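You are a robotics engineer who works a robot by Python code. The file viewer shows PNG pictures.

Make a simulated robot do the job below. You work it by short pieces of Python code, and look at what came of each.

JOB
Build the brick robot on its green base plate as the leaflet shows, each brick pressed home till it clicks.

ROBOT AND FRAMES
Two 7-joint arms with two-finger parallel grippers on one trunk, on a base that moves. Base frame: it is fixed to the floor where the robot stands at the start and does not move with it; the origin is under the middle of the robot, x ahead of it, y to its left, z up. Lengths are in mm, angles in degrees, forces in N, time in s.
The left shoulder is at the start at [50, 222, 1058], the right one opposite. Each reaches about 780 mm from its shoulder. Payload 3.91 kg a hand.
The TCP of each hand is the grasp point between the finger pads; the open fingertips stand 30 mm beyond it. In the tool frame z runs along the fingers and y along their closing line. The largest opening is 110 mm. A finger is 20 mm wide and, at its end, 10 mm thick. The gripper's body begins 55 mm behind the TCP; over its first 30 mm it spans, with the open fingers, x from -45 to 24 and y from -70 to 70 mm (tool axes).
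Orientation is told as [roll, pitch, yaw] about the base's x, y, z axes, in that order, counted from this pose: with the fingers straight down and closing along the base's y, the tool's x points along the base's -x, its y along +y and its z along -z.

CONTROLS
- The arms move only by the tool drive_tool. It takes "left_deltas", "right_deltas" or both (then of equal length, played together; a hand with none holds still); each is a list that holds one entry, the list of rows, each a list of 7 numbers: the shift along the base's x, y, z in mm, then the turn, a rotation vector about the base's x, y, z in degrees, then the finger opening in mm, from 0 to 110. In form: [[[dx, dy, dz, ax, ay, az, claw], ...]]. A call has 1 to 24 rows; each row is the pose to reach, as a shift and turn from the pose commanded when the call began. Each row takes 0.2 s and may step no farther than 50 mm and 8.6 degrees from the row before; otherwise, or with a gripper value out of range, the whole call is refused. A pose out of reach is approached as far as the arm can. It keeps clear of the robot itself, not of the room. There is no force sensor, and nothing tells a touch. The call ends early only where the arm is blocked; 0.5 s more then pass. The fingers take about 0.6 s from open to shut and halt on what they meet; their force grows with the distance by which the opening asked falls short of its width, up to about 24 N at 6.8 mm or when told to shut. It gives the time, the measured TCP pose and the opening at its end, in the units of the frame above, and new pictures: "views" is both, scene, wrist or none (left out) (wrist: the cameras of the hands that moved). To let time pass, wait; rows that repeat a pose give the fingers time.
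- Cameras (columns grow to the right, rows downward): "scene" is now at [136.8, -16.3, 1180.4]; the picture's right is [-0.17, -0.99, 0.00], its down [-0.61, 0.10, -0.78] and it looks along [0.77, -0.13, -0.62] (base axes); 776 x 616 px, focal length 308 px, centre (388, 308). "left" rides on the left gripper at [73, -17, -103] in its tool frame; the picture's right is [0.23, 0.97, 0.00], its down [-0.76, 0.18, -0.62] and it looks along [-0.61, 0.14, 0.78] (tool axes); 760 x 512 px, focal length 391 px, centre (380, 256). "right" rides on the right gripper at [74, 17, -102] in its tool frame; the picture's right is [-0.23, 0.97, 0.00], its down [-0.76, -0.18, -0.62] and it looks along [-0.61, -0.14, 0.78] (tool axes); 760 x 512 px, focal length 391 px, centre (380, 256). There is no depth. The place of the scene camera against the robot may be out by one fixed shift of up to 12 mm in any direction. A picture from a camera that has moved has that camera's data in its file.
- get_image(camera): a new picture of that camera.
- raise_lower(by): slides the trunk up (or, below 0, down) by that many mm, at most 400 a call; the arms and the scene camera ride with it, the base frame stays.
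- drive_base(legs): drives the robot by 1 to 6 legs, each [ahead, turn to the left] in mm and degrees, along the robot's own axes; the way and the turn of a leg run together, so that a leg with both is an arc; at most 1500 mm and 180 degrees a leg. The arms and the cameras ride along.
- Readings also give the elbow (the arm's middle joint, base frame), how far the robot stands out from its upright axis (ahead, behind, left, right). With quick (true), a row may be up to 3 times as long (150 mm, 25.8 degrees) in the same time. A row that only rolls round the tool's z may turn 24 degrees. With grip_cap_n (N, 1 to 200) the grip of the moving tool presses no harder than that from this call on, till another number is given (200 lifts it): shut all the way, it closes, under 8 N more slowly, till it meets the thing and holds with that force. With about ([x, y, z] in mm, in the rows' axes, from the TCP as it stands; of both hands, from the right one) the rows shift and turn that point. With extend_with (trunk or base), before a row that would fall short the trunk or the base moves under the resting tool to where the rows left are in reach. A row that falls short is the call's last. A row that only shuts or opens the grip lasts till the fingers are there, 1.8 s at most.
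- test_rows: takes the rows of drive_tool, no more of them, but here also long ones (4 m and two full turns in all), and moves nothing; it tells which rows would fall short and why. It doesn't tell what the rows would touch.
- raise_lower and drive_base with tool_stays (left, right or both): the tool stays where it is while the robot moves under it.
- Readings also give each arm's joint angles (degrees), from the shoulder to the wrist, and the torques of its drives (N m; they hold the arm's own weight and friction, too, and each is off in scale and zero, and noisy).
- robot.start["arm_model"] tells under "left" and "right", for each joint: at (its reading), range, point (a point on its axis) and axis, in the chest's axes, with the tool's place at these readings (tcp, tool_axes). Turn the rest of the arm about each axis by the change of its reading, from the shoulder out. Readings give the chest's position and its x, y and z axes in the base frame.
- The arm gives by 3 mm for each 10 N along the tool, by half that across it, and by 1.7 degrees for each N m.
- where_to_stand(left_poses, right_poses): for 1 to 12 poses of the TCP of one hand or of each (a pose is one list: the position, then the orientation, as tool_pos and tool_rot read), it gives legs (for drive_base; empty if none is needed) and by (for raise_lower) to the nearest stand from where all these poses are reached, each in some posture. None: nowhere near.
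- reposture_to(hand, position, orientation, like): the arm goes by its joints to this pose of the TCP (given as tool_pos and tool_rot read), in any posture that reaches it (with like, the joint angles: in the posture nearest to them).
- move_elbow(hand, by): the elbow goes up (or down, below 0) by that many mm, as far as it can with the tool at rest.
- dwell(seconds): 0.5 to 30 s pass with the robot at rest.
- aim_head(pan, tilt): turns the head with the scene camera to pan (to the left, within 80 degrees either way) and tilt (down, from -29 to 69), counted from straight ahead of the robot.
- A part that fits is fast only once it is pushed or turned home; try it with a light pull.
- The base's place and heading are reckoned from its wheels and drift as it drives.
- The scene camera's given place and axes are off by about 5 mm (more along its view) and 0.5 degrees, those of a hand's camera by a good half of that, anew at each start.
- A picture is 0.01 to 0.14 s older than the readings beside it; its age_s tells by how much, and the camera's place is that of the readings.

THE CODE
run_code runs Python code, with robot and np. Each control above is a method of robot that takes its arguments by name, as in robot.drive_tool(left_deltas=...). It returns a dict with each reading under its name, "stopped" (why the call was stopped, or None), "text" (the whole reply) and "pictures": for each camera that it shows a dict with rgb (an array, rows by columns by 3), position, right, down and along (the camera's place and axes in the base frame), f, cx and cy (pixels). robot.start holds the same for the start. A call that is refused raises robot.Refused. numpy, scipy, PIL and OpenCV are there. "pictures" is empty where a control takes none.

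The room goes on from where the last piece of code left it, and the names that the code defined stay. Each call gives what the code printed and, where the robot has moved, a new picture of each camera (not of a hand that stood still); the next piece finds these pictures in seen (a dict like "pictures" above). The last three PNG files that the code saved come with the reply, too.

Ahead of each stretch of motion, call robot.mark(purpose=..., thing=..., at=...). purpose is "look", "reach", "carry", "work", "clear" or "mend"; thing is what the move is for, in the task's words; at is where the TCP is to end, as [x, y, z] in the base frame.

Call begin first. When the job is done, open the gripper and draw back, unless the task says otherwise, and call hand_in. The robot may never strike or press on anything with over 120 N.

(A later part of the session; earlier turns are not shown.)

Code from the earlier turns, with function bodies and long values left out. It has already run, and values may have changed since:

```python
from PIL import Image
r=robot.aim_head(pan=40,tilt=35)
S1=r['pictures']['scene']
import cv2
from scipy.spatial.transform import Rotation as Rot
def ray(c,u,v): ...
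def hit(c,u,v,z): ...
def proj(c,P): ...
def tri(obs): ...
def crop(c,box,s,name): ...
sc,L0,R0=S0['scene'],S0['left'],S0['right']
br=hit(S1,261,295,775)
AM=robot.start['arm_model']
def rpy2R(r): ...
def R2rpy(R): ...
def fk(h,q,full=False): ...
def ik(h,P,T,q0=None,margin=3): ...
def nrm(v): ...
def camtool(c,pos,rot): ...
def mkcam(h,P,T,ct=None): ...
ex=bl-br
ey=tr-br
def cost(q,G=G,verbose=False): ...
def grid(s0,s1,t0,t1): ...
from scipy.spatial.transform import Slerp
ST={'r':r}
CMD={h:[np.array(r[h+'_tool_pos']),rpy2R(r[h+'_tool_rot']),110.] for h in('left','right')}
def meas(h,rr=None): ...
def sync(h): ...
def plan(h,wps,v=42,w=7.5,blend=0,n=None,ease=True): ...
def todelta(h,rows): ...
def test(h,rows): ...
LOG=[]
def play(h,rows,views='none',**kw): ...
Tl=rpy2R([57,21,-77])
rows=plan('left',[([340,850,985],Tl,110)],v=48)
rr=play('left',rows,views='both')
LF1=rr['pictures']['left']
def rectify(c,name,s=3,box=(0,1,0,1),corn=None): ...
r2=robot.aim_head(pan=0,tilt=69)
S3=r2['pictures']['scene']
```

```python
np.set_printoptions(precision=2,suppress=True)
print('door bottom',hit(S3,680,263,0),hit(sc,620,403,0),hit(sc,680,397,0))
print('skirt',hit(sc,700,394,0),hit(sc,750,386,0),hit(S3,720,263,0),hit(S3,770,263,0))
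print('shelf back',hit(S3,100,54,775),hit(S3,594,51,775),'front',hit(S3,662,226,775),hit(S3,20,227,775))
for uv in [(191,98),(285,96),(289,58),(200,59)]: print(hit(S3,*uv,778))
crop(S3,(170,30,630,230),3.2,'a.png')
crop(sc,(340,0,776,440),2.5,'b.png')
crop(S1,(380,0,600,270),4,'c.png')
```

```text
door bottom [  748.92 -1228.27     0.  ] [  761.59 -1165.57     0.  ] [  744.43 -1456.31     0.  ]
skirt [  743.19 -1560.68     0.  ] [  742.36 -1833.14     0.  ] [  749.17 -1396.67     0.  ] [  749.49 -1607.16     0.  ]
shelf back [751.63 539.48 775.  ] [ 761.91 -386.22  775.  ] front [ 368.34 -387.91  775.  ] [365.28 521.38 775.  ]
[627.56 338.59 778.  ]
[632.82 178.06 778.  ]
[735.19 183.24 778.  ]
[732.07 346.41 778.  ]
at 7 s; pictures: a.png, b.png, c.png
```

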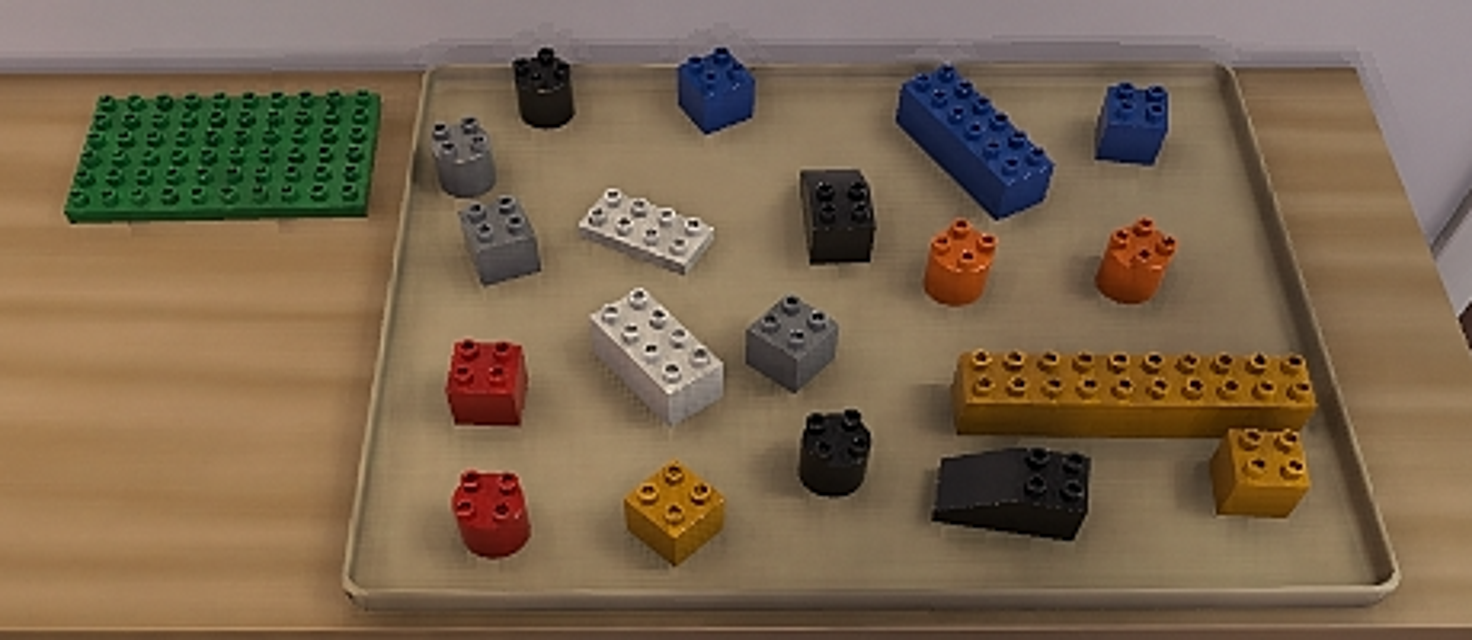

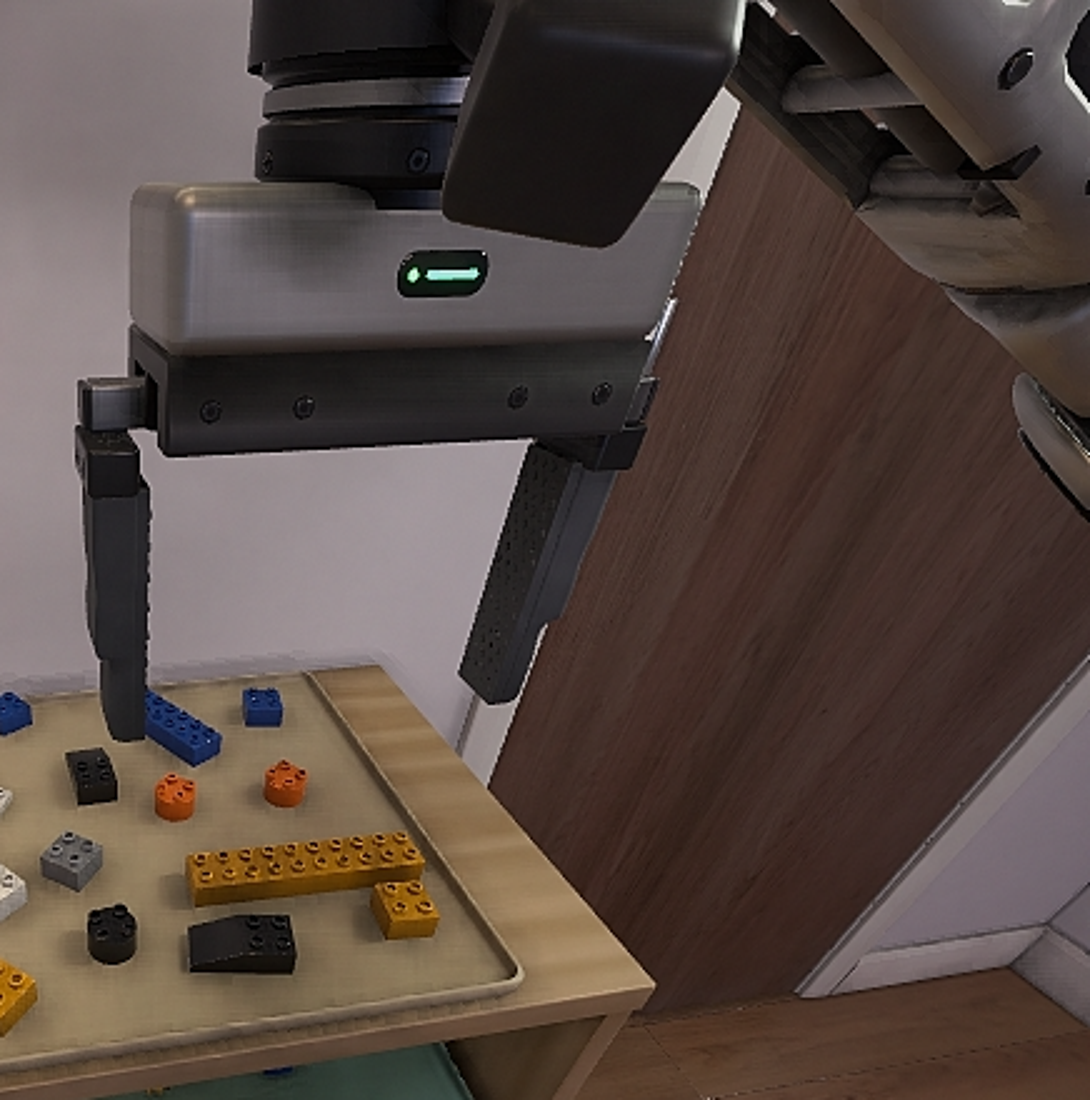

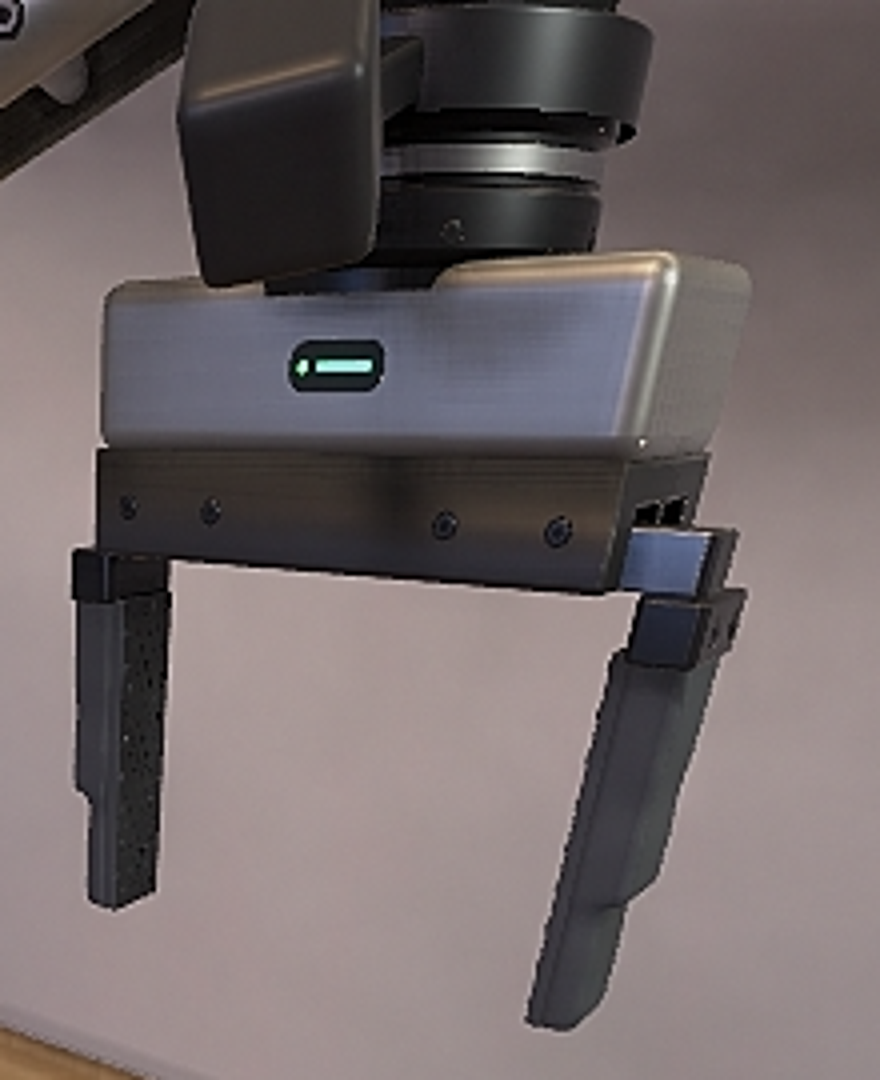

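```python
def topview(c,z,x0,x1,y0,y1,s,name=None,gridstep=50,gamma=1.0):
    xs=np.arange(x1,x0,-1/s); ys=np.arange(y1,y0,-1/s)
    Y,X=np.meshgrid(ys,xs); P=np.stack([X,Y,np.full_like(X,z)],-1)
    uv=proj(c,P).astype(np.float32)
    im=cv2.remap(c['rgb'],uv[...,0],uv[...,1],cv2.INTER_CUBIC)
    if gamma!=1: im=(255*(im/255.)**gamma).astype(np.uint8)
    im=np.ascontiguousarray(im)
    if gridstep:
        for x in np.arange(np.ceil(x0/gridstep)*gridstep,x1,gridstep):
            v=int(round((x1-x)*s)); cv2.putText(im,str(int(x)),(2,v+4),0,0.45,(255,255,0),1)
            for y in np.arange(np.ceil(y0/gridstep)*gridstep,y1,gridstep):
                u=int(round((y1-y)*s)); cv2.drawMarker(im,(u,v),(0,255,255),0,6,1)
        for y in np.arange(np.ceil(y0/gridstep)*gridstep,y1,gridstep):
            cv2.putText(im,str(int(y)),(int((y1-y)*s)-12,12),0,0.45,(255,255,0),1)
    if name: Image.fromarray(im).save(name)
    return im
topview(S3,799,370,780,-330,180,2.6,'a.png',gamma=0.8);
topview(R0,799,370,780,-330,180,2.6,'b.png',gamma=0.8);
topview(L0,799,370,780,-150,360,2.6,'c.png',gamma=0.8);
```

```text
at 7 s; pictures: a.png, b.png, c.png
```

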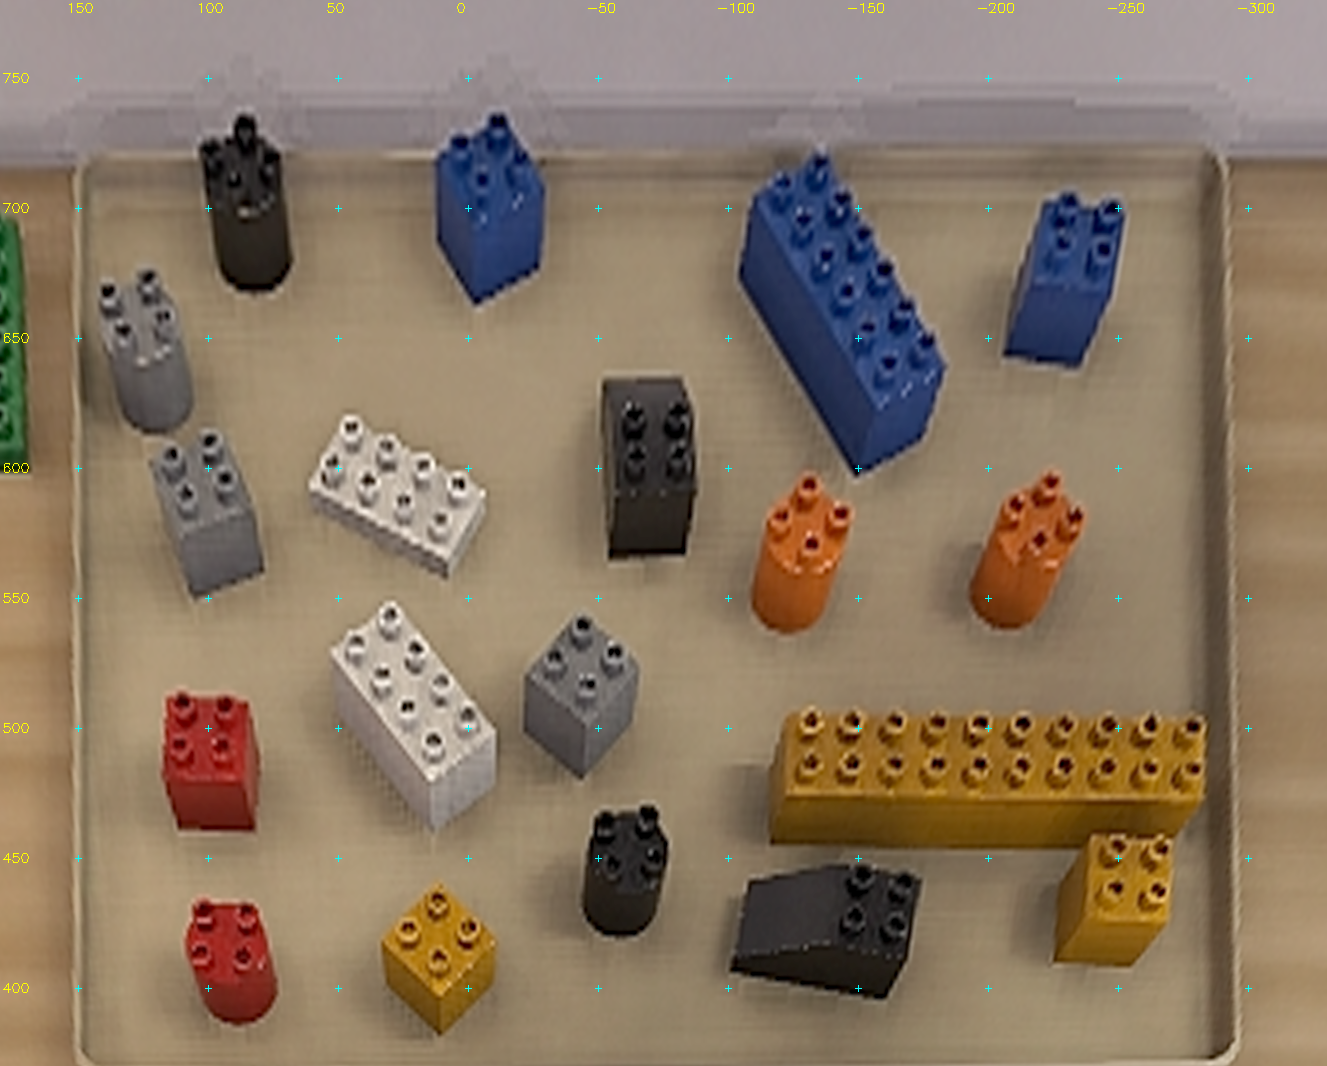

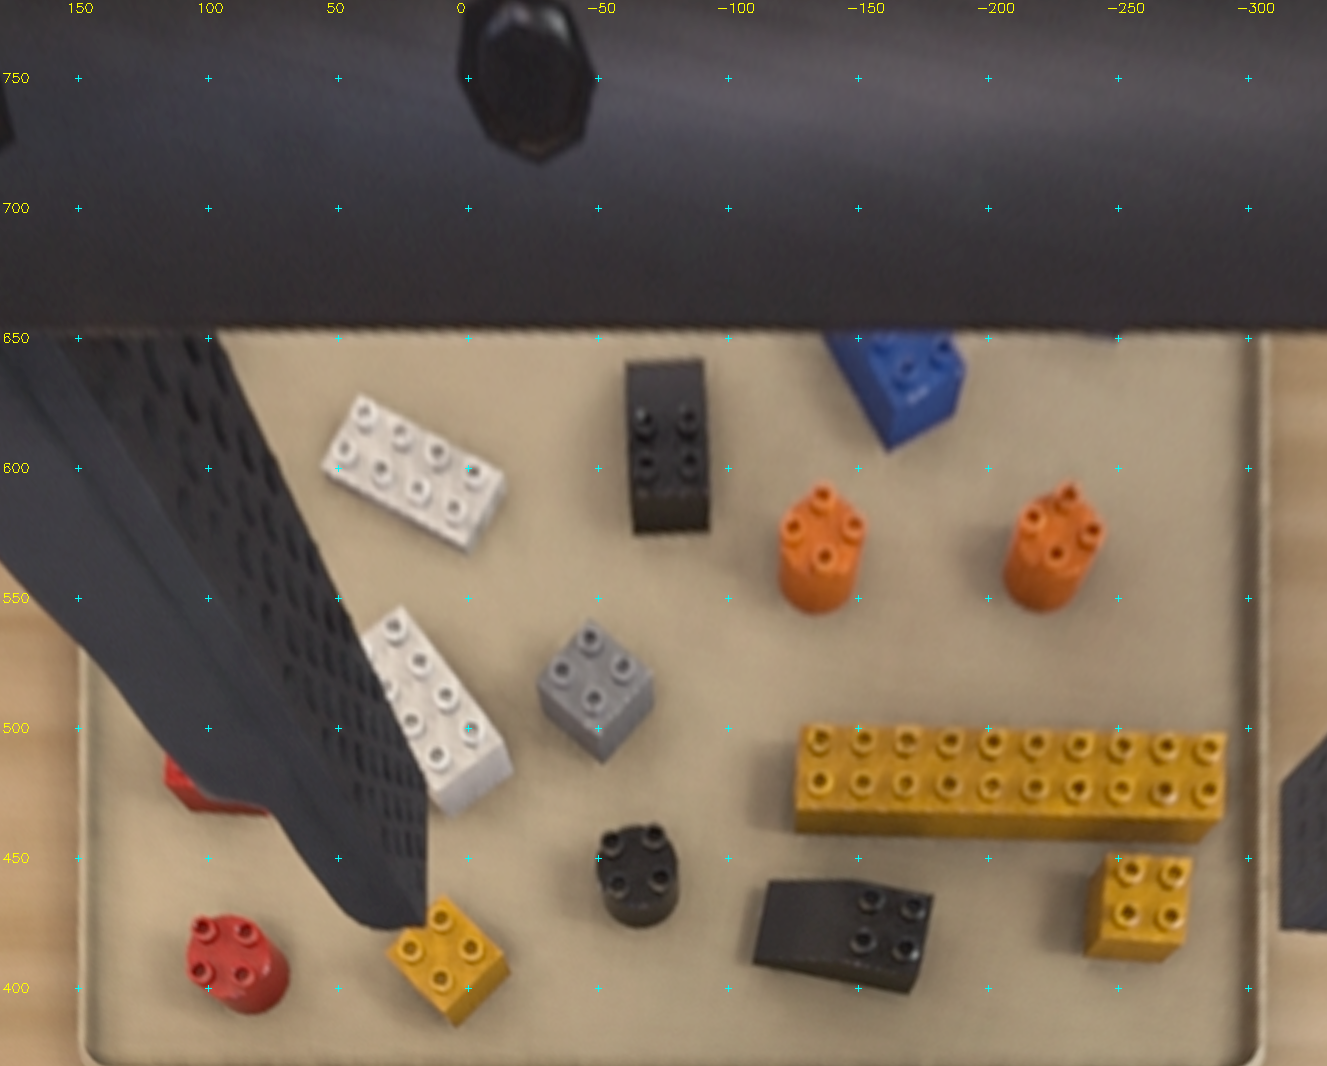

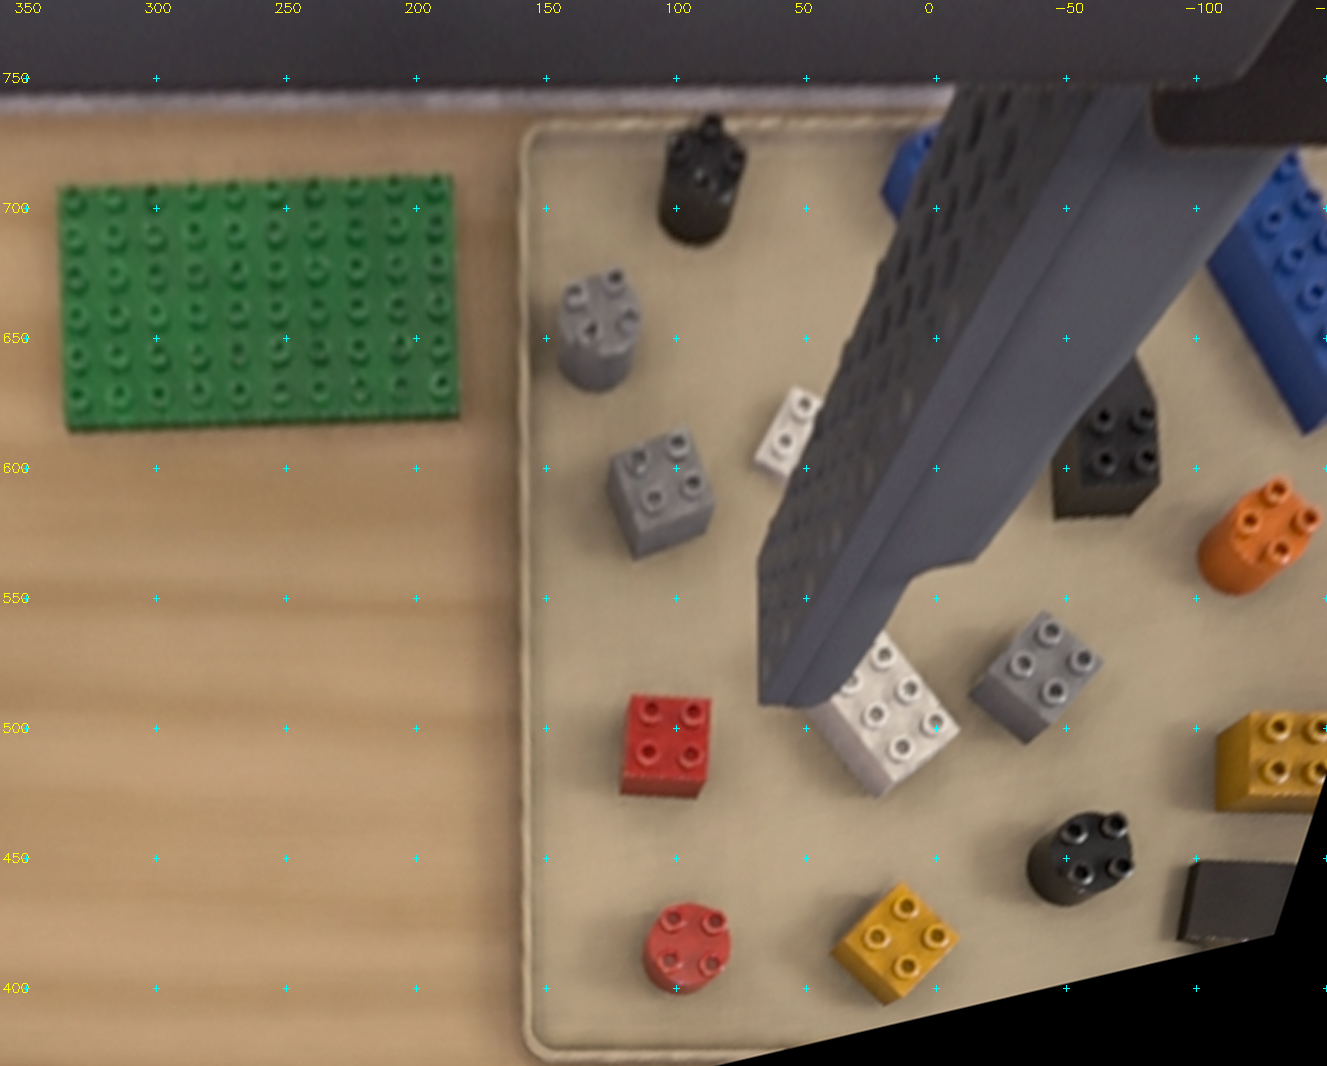

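```python
def Rz(a): return Rot.from_euler('z',a,degrees=True).as_matrix()
def toolR(phi,lean=0):
    # phi: azimuth of tool +x (camera side); lean>0: top of the tool leans to the camera side
    return Rz(phi)@Rot.from_euler('y',lean,degrees=True).as_matrix()@np.diag([1.,-1,-1])
print(R2rpy(toolR(180)),toolR(180,20)[:,2])
BR=dict(slope1=(606,-74,1,0),slope2=(424,-159,80,0),grey1=(595,102,115,0),grey2=(523,-46,138,0),blue6=(672,-148,210,0),blue1=(715,-9,117,0),blue2=(688,-237,82,0),red=(498,102,87,0),yel10=(487,-206,89,0),yel1=(420,11,135,0),yel2=(440,-257,86,0),greyR=(660,128,111,0),or1=(579,-134,47,0),or2=(580,-225,32,0),white=(517,20,37,0),wplate=(608,22,63,0),blackR1=(718,87,170,20),blackR2=(452,-63,102,0),redR=(418,93,86,0))
PO={k:(np.array([x,y,785.])-30*toolR(p,l)[:,2],toolR(p,l)) for k,(x,y,p,l) in BR.items()}
PO.update(pS=(np.array([679,295,820.]),toolR(182)),pS2=(np.array([679,231,820.]),toolR(182)),pY=(np.array([679,327,915.]),toolR(92)),pO=(np.array([679,327,970.]),toolR(92)),pT=(np.array([679,263,1020.]),toolR(92)))
rgR=np.array(AM['right']['range'])
def evalstand(bx,by,H,dz,verbose=False):
    out={}
    for k,(P,T) in PO.items():
        Pc=Rz(-H)@(P-np.array([bx,by,1058.3+dz])); Tc=Rz(-H)@T
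        best=None
        for q0 in ([40,60,-40,70,-40,70,-40],[10,60,-20,80,-20,60,100]):
            q,e=ik('right',Pc,Tc,q0,margin=6)
            if best is None or e<best[1]-.05: best=(q,e)
            if e<.5: break
        out[k]=best
        if verbose: print(k,np.round(best[0]),round(best[1],1))
    return {k:round(v[1]) for k,v in out.items() if v[1]>1}, round(min(v[0][3] for v in out.values())), round(max(v[0][3] for v in out.values()))
import time; t0=time.time()
for H,by in [(50,160),(60,130),(70,95),(80,50),(90,10)]:
    for dz in (0,80):
        print(H,by,dz,Rz(H)@[50,-222,0]+[0,by,0],evalstand(0,by,H,dz),round(time.time()-t0))
```

```text
[ 0.  0. -0.] [ 0.34 -0.   -0.94]
50 160 0 [202.2  55.6   0. ] ({'yel1': 16, 'redR': 19}, 36, 138) 5
50 160 80 [202.2  55.6   0. ] ({}, 22, 136) 9
60 130 0 [217.26  62.3    0.  ] ({'yel1': 27, 'blackR2': 9, 'redR': 32}, 43, 138) 14
60 130 80 [217.26  62.3    0.  ] ({'redR': 4}, 33, 138) 19
70 95 0 [225.71  66.06   0.  ] ({'yel1': 33, 'blackR2': 8, 'redR': 39}, 46, 138) 23
70 95 80 [225.71  66.06   0.  ] ({'yel1': 5, 'redR': 11}, 37, 138) 28
80 50 0 [227.31  60.69   0.  ] ({'yel1': 36, 'white': 1, 'redR': 40}, 48, 138) 33
80 50 80 [227.31  60.69   0.  ] ({'yel1': 7, 'redR': 11}, 40, 138) 38
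90 10 0 [222.  60.   0.] ({'yel10': 33, 'yel1': 31, 'or2': 12, 'redR': 36}, 46, 138) 43
90 10 80 [222.  60.   0.] ({'yel1': 3, 'redR': 7}, 37, 138) 49
at 7 s; pictures: none, as the robot has not moved
```

```python
Tpark=rpy2R([15,5,-25]); Ppark=np.array([350,300,1000.])
rows=plan('left',[([345,745,1010],rpy2R([55,21,-77]),110),(Ppark,Tpark,110)],v=46)
print(test('left',rows))
robot.mark(purpose="clear", thing="left hand, back from the leaflet", at=list(Ppark))
rr=play('left',plan('left',[([345,745,1010],rpy2R([55,21,-77]),110)],v=46,ease=False),views='wrist')
LF2=rr['pictures']['left']
rectify(LF2,'a.png',4.5,(-.03,0.62,-.03,1.03));
rr=play('left',plan('left',[(Ppark,Tpark,110)],v=46),views='both')
print(rr['left_elbow'],rr['stands out'])
```

```text
every row is in reach
left at [ 342.3  744.1 1009.2] rpy [ 54.8  20.9 -76.8] grip 110.2 err [-2.7 -0.9 -0.8] t 7.9
left at [ 348.9  300.  1000.7] rpy [ 14.9   5.2 -25.3] grip 110.2 err [-1.1  0.   0.7] t 10.7
[177.1, 479.8, 1133.0] [394.0, 293.0, 545.0, 431.0]
at 11 s; pictures: scene, left, a.png
```

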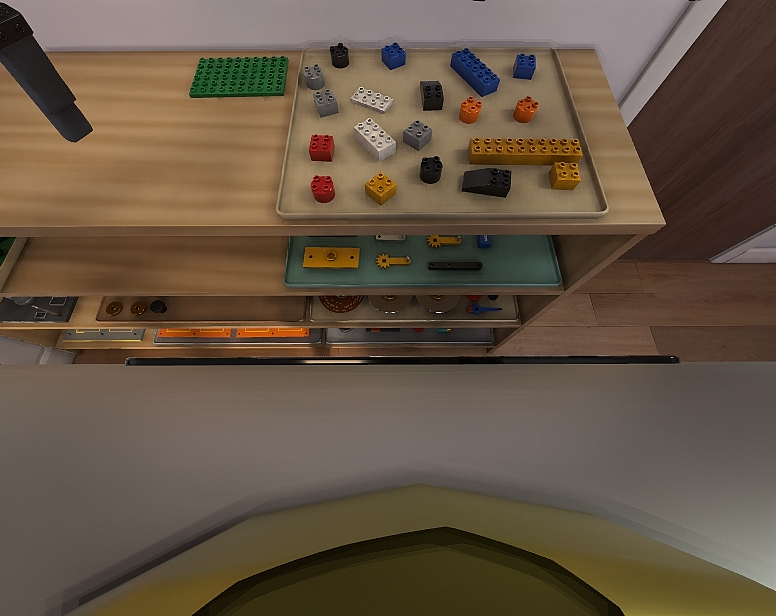

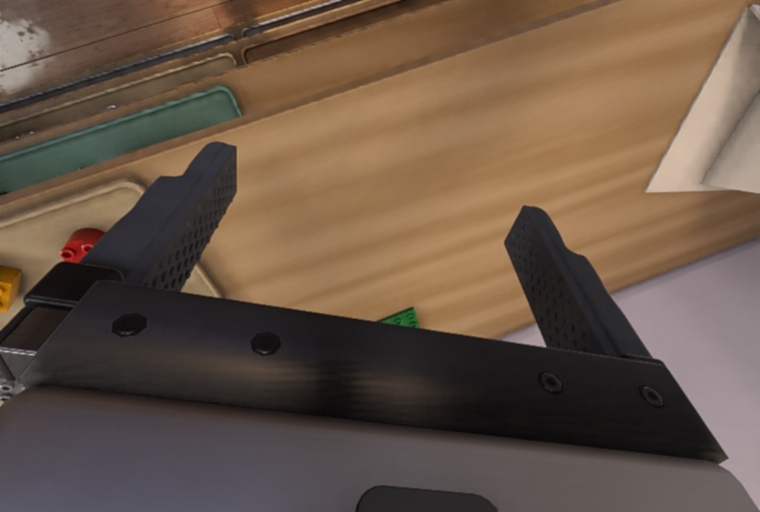

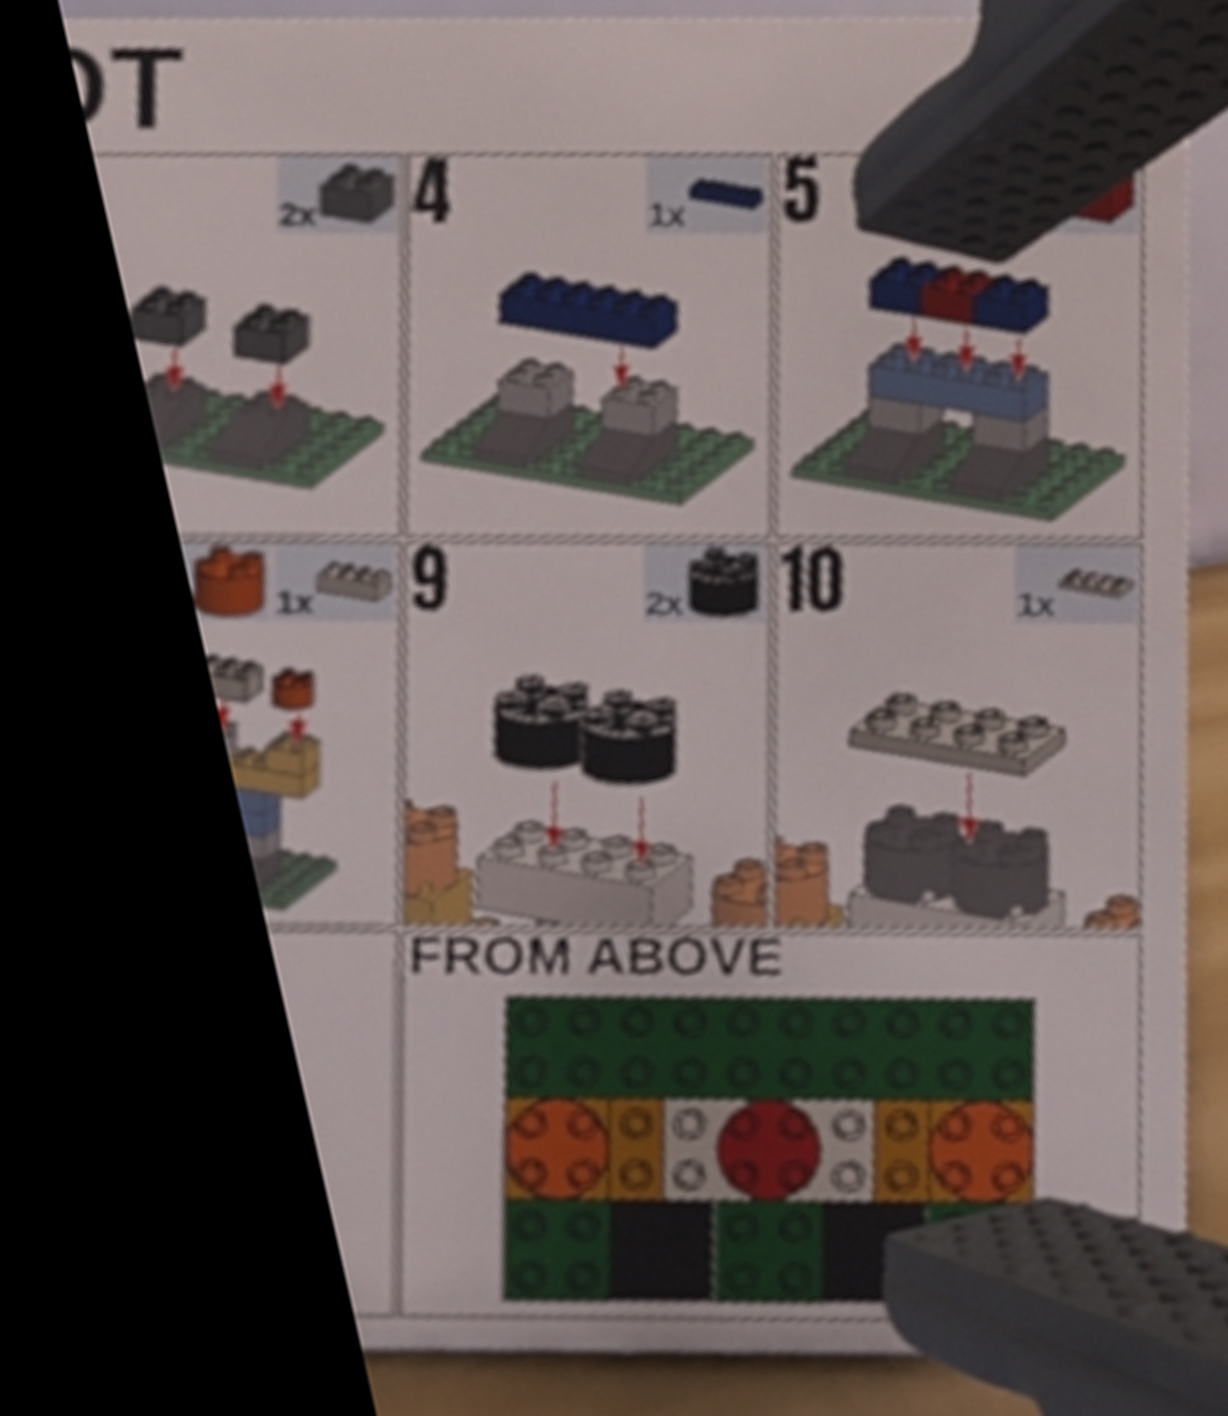

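```python
S4=rr['pictures']['scene']
robot.mark(purpose="reach", thing="stand from which the right hand reaches bricks and base plate", at=[273,329,1072])
rr=robot.drive_base(legs=[[0,90],[125,0],[0,-35]]); ST['r']=rr
print(rr['text'])
```

```text
clock: 17.6
left_tool_pos: [-60.9, 582.0, 999.6]
left_tool_rot: [14.8, 4.8, 31.1]
left_grip_width: 110.2
left_joint angles: [122.9, 64.0, -101.3, 121.9, 101.5, -110.0, 29.7]
left_joint torques: [8.71, -2.88, 4.46, -1.08, -0.23, -0.23, 0.1]
left_elbow: [-306.0, 539.2, 1135.1]
right_tool_pos: [264.9, 334.7, 1070.6]
right_tool_rot: [0.1, -0.1, 56.2]
right_grip_width: 109.8
right_joint angles: [104.1, 31.8, -63.6, 112.1, -63.9, 115.2, -90.8]
right_joint torques: [10.97, -0.6, 4.52, -2.46, 0.04, -0.03, 0.01]
right_elbow: [469.2, 173.8, 1129.1]
trunk travel left (down, up): [-300.0, 183.0]
robot x, y, heading: [-5.5, 125.9, 56.3]
stands out: [394.0, 293.0, 546.0, 431.0]
chest position: [-3.7, 124.7, 1057.7]
chest axes: [[0.554, 0.8325, 0.0001], [-0.8325, 0.554, -0.0002], [-0.0002, 0.0, 1.0]]
head pan, tilt: [0.1, 68.8]
at 18 s; pictures: scene, right, left
```

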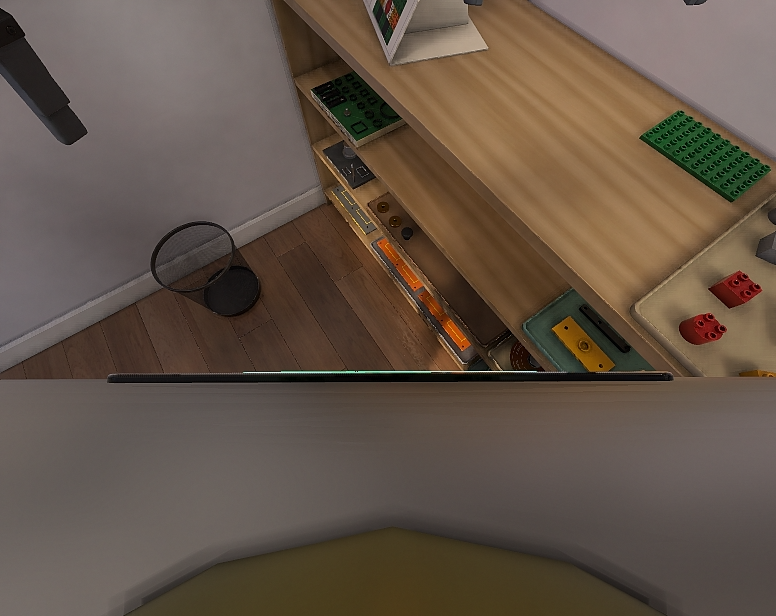

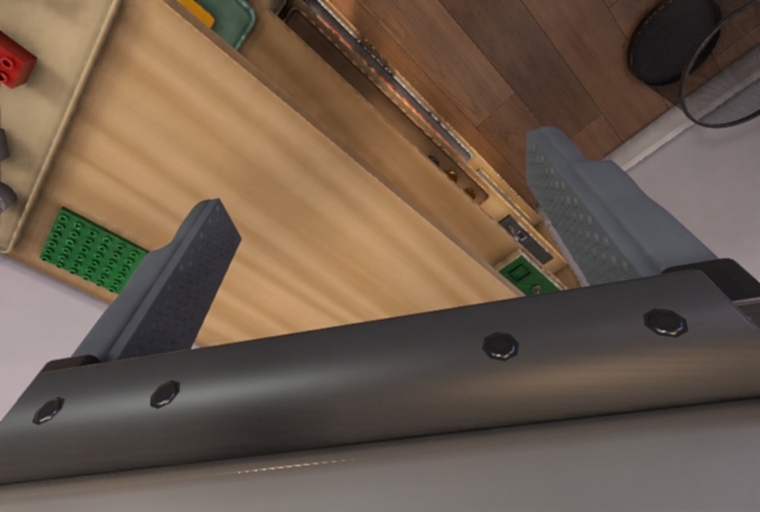

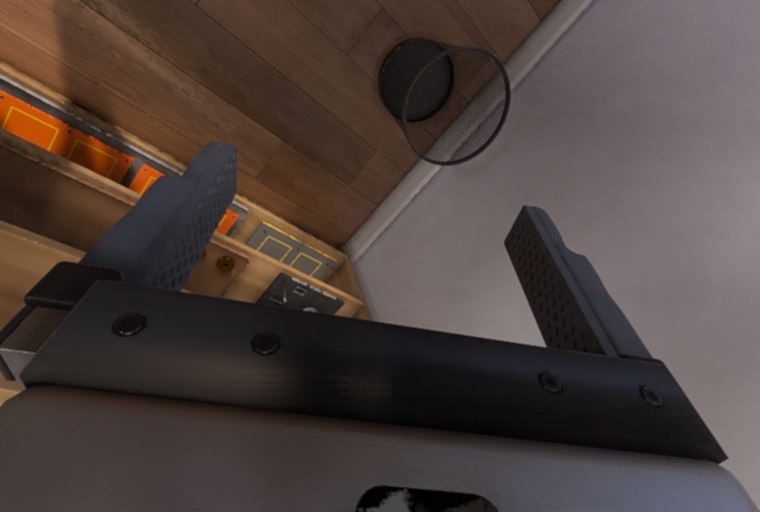

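```python
S5=rr['pictures']['scene']; R1=seen['right']
for uv in [(640,137),(731,201),(771,169),(680,111)]: print(hit(S5,*uv,780))
for uv in [(191,98),(285,96),(289,58),(200,59)]: print(hit(S3,*uv,780))
robot.mark(purpose="reach", thing="first black slope brick (trunk height and head for the build)", at=[265,335,1130])
rr=robot.raise_lower(by=60); ST['r']=rr
rr=robot.aim_head(pan=-40,tilt=36); ST['r']=rr
S6=rr['pictures']['scene']
sync('right'); sync('left'); print(CMD['right'], rr['chest position'])
```

```text
[622.31 345.86 780.  ]
[630.76 189.34 780.  ]
[734.2  192.52 780.  ]
[724.5  348.67 780.  ]
[624.65 336.72 780.  ]
[629.89 177.07 780.  ]
[731.69 182.23 780.  ]
[728.58 344.49 780.  ]
[array([ 265. ,  334.2, 1131.2]), array([[-0.56, -0.83, -0.  ],
       [-0.83,  0.56,  0.  ],
       [-0.  ,  0.  , -1.  ]]), 110.0] [-3.1, 124.1, 1115.2]
at 20 s; pictures: scene, right, left
```

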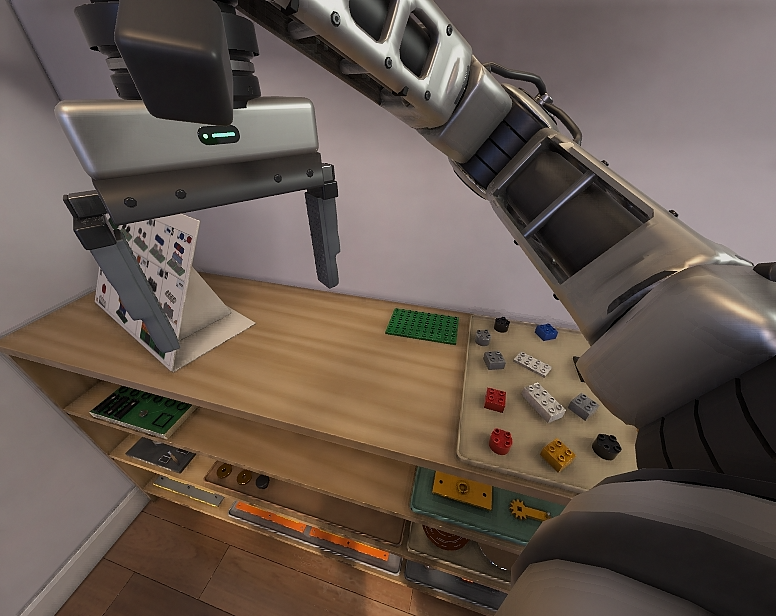

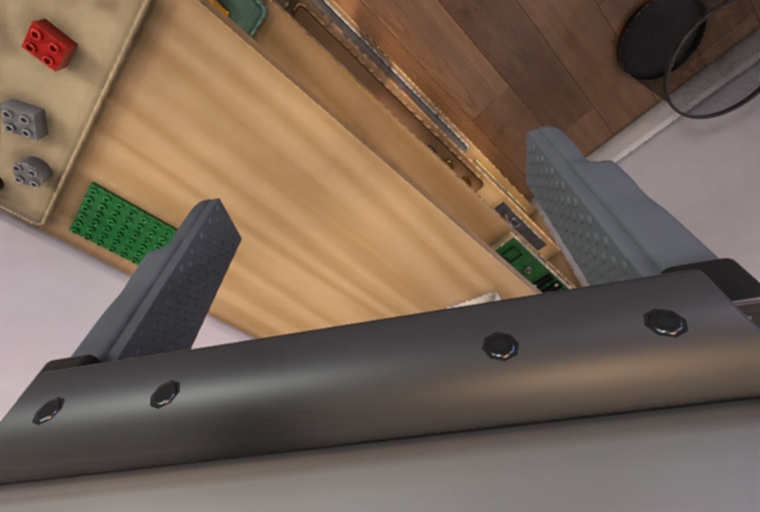

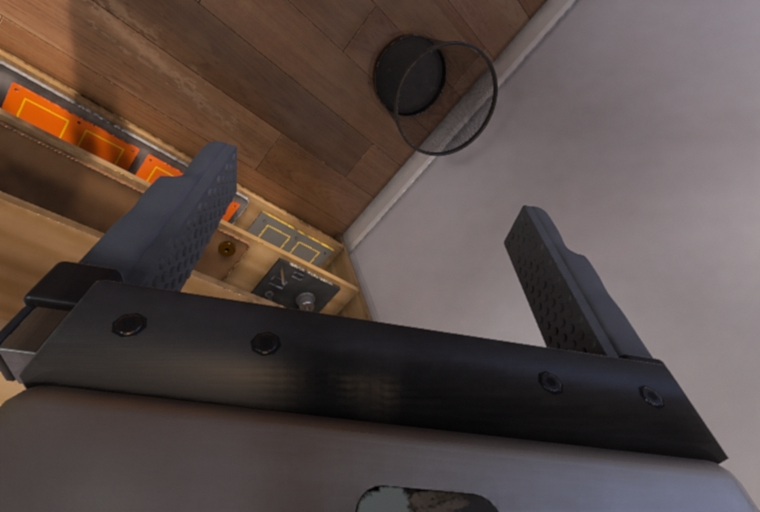

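```python
IM=[]   # right-hand pictures with the tool pose
def keep(rr,tag):
    c=rr['pictures']['right']; p,T=meas('right',rr)
    d=dict(c); d.update(P=p,T=T,grip=rr['right_grip_width'],tag=tag); IM.append(d); return d
SH=np.array([210,43.])
def pol(az,r_,z): return np.array([SH[0]+r_*np.cos(np.radians(az)),SH[1]+r_*np.sin(np.radians(az)),z])
W1=[(pol(55,320,1070),toolR(210),100),(pol(33,340,1010),toolR(180),90),(pol(15,345,970),toolR(155),80)]
W2=[(pol(-3,340,945),toolR(130),70),(pol(-20,325,920),toolR(105),60)]
W3=[(np.array([424,-159,865.]),toolR(80),54)]
rows=plan('right',W1+W2+W3,v=48,w=8.4,blend=1,ease=False); print(len(rows))
print(test('right',rows[:24]))
```

```text
19
every row is in reach
at 20 s; pictures: scene
```

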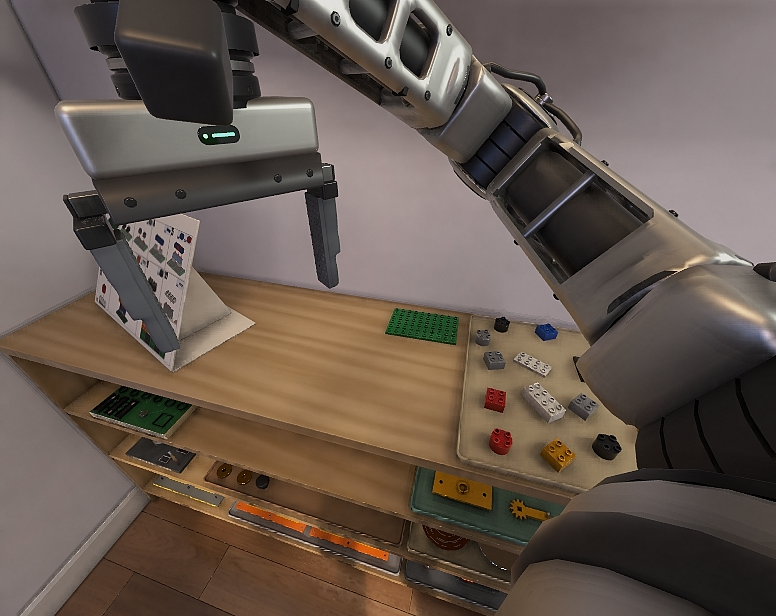

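```python
_plan=plan
def plan(h,wps,v=45,w=8.0,blend=0,n=None,ease=True):
    P=[CMD[h][0]];Rs=[CMD[h][1]];g=[CMD[h][2]]
    for p,T,gg in wps:
        P.append(np.array(p,float));Rs.append(Rs[-1] if T is None else T);g.append(g[-1] if gg is None else gg)
    P=np.array(P);RR=Rot.from_matrix(np.array(Rs))
    seg=[]
    for i in range(len(P)-1):
        rv=(RR[i].inv()*RR[i+1]).as_rotvec(degrees=True)
        ww=w if np.linalg.norm(rv[:2])>0.02*abs(rv[2]) else w
        seg.append(max(np.linalg.norm(P[i+1]-P[i])/v,np.linalg.norm(rv)/ww,1e-3))
    s=np.r_[0,np.cumsum(seg)];L=s[-1]
    N=n or max(1,int(np.ceil(L+(1.1 if ease and L>1 else 0))))
    vel=np.ones(N)
    if ease and N>2: vel[0]=vel[-1]=0.45
    u=np.cumsum(vel)/vel.sum()*L; u[-1]=L
    sl=Slerp(s,RR)
    def pos(x):
        b=min(blend,x,L-x)
        xs=np.linspace(x-b,x+b,21)
        return np.array([np.interp(xs,s,P[:,k]).mean() for k in range(3)])
    return [(pos(x),sl(min(x,L)).as_matrix(),float(g[min(len(g)-1,max(1,int(np.searchsorted(s,x-1e-6))))])) for x in u]
robot.mark(purpose="reach", thing="first black slope brick", at=[424,-159,820])
rr=play('right',plan('right',[(pol(55,325,1070),toolR(208),110),(pol(30,355,1000),toolR(176),110)],blend=1),views='wrist'); a=keep(rr,'w1')
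print(rr['right_joint angles'],rr['right_elbow'],rr['chest position'])
rr=play('right',plan('right',[(pol(10,350,965),toolR(148),110),(pol(-13,335,930),toolR(116),110)],blend=1),views='wrist'); b=keep(rr,'w2')
print(rr['right_joint angles'],rr['right_elbow'],rr['chest position'])
crop(a,(0,0,760,400),2,'a.png');crop(b,(0,0,760,400),2,'b.png')
```

```text
right at [ 517.7  222.5 1000.6] rpy [ 0.1  0.5 -3.8] grip 109.8 err [0.26 2.   0.6 ] t 22.6
[100.9, 80.1, -88.2, 111.0, -83.3, 100.9, -88.3] [487.2, -60.5, 1134.0] [-3.4, 125.0, 1117.7]
right at [536.7 -29.5 929.7] rpy [  0.1   0.1 -64.2] grip 109.8 err [ 0.29  2.86 -0.3 ] t 24.9
[100.3, 127.0, -93.8, 118.2, -93.4, 96.6, -68.4] [327.2, -229.3, 1090.0] [-5.2, 124.4, 1117.4]
at 25 s; pictures: scene, right, a.png, b.png
```

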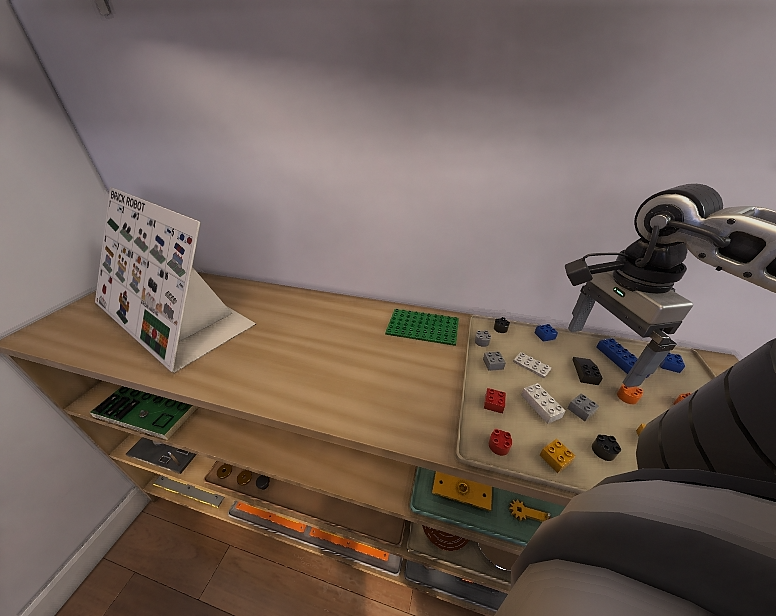

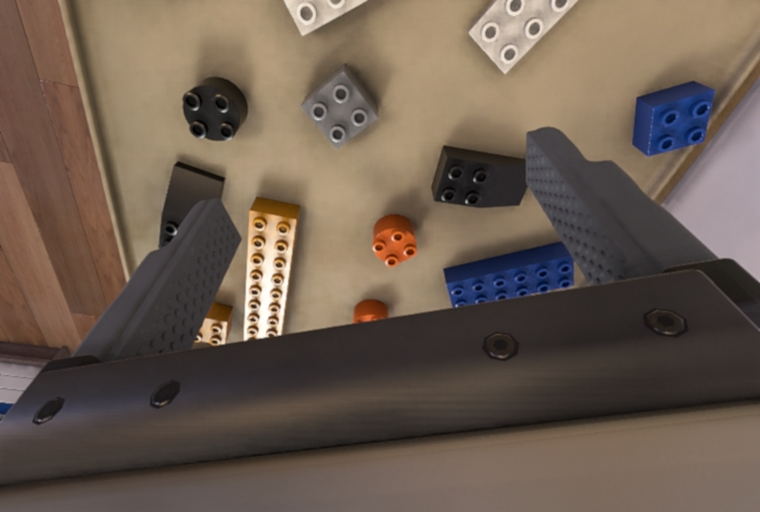

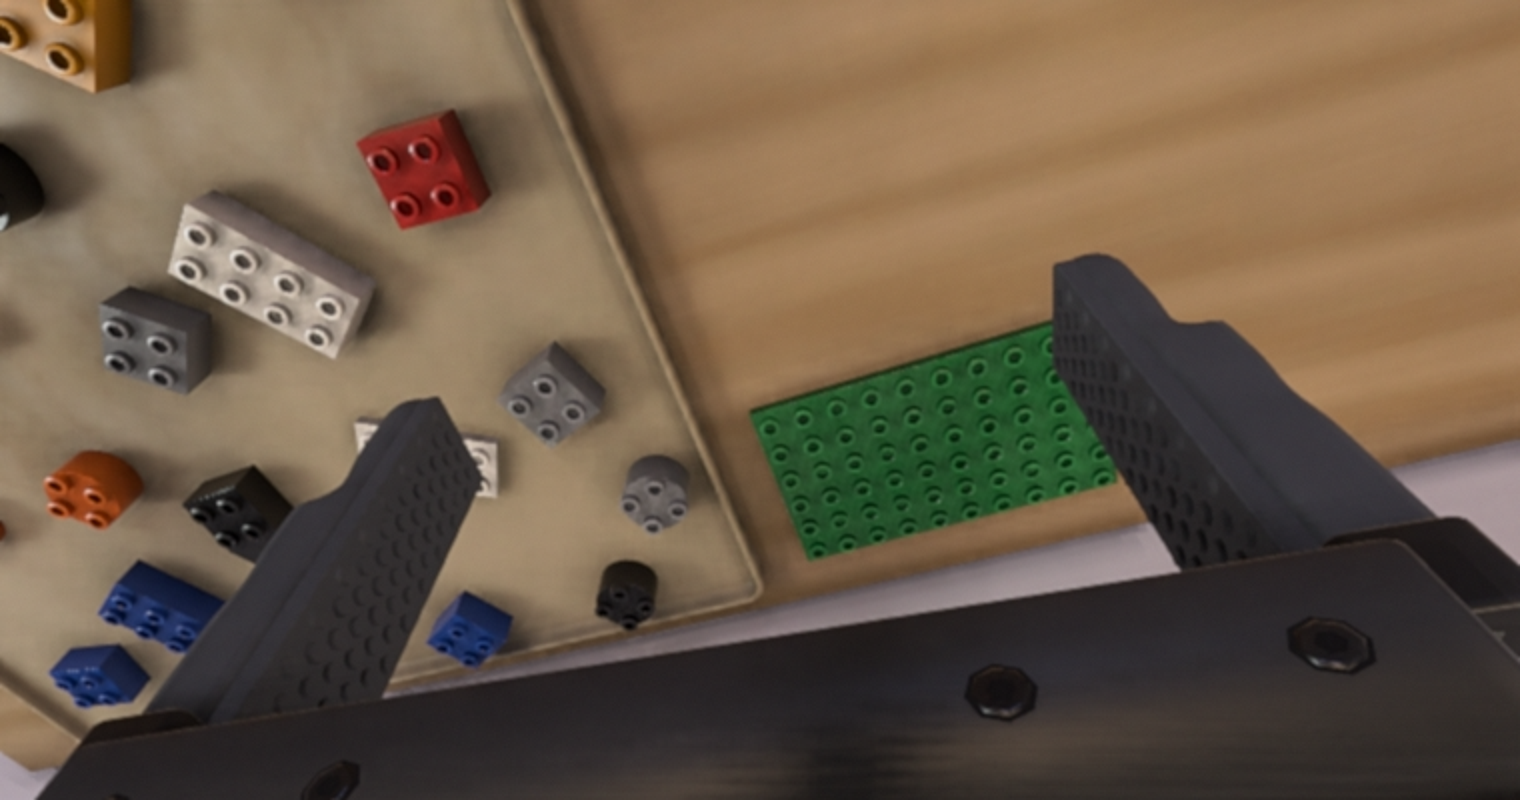

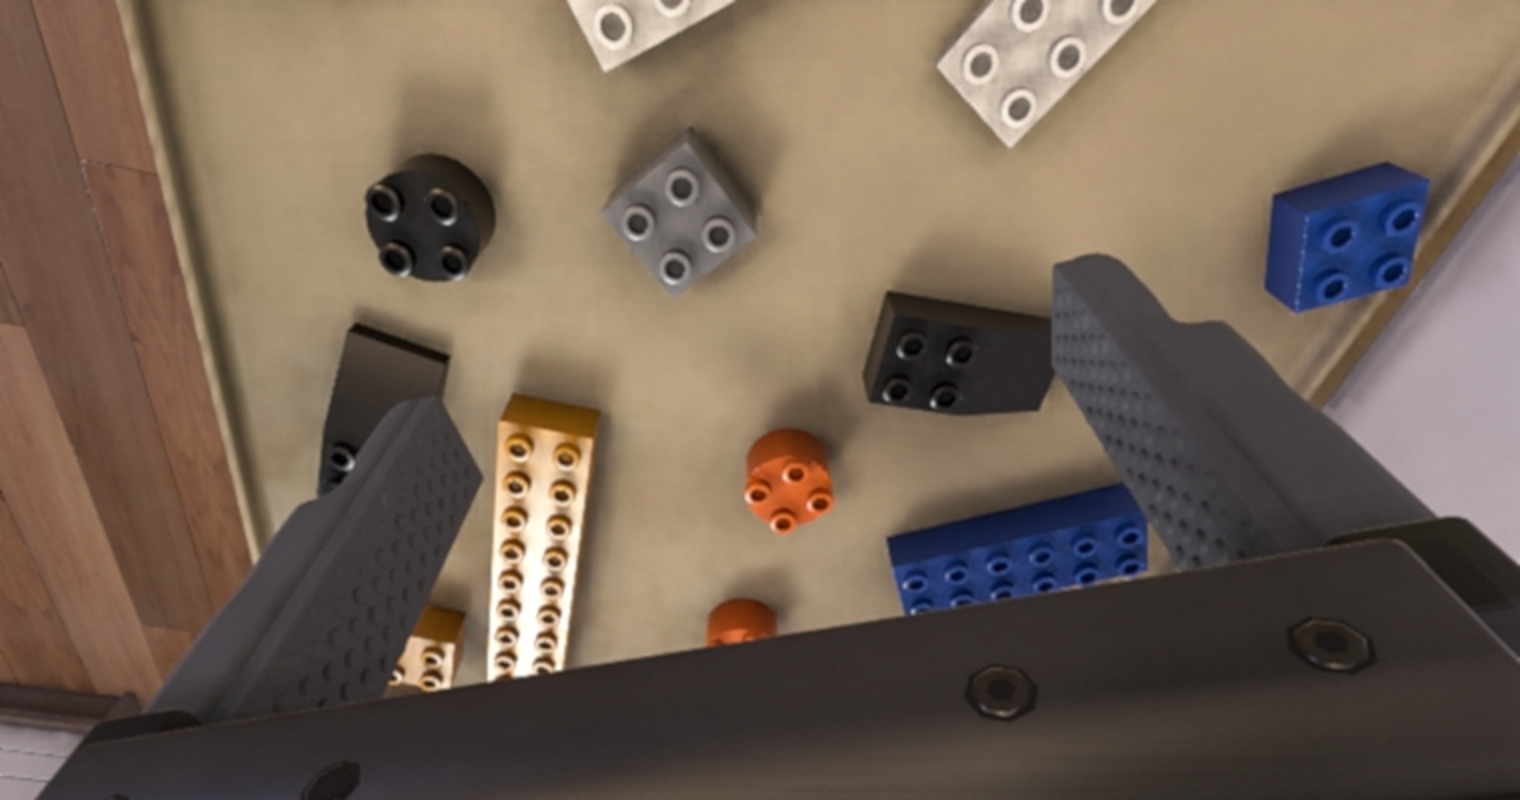

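```python
g=robot.get_image(camera='right'); print(g['right_tool_pos'],g['right_tool_rot'],g['clock'])
rows=plan('right',[(np.array([470,-115,895.]),toolR(95),56),(np.array([424,-154,868.]),toolR(80),56)],blend=1)
print(test('right',rows))
rr=play('right',rows,views='wrist'); a=keep(rr,'h_slope2')
print(rr['right_joint angles'],rr['right_elbow'],rr['chest position'])
crop(a,(0,0,760,400),2,'a.png')
```

```text
Traceback (most recent call last):
  File "code18", line 2, in <module>
    g=robot.get_image(camera='right'); print(g['right_tool_pos'],g['right_tool_rot'],g['clock'])
                                             ~^^^^^^^^^^^^^^^^^^
KeyError: 'right_tool_pos'
at 25 s; pictures: none, as the robot has not moved
```

```python
print(g.keys(), g['text'], g['pictures']['right']['position'], IM[-1]['position'])
rows=plan('right',[(np.array([470,-115,895.]),toolR(95),56),(np.array([424,-154,868.]),toolR(80),56)],blend=1)
print(test('right',rows))
rr=play('right',rows,views='wrist'); a=keep(rr,'h_slope2')
print(rr['right_joint angles'],rr['right_elbow'],rr['chest position'])
crop(a,(0,0,760,400),2,'a.png')
```

```text
dict_keys(['stopped', 'text', 'taken', 'pictures']) taken [ 517.6   41.4 1032.1] [ 517.6   41.4 1032.1]
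every row is in reach
right at [ 423.  -152.4  868.5] rpy [  0.2   0.  -99.8] grip 55.6 err [-1.   1.6  0.5] t 27.1
[36.9, 146.7, -105.9, 127.2, -68.8, 29.2, -62.8] [277.5, -178.3, 1305.2] [-5.1, 124.6, 1117.5]
at 27 s; pictures: scene, right, a.png
```

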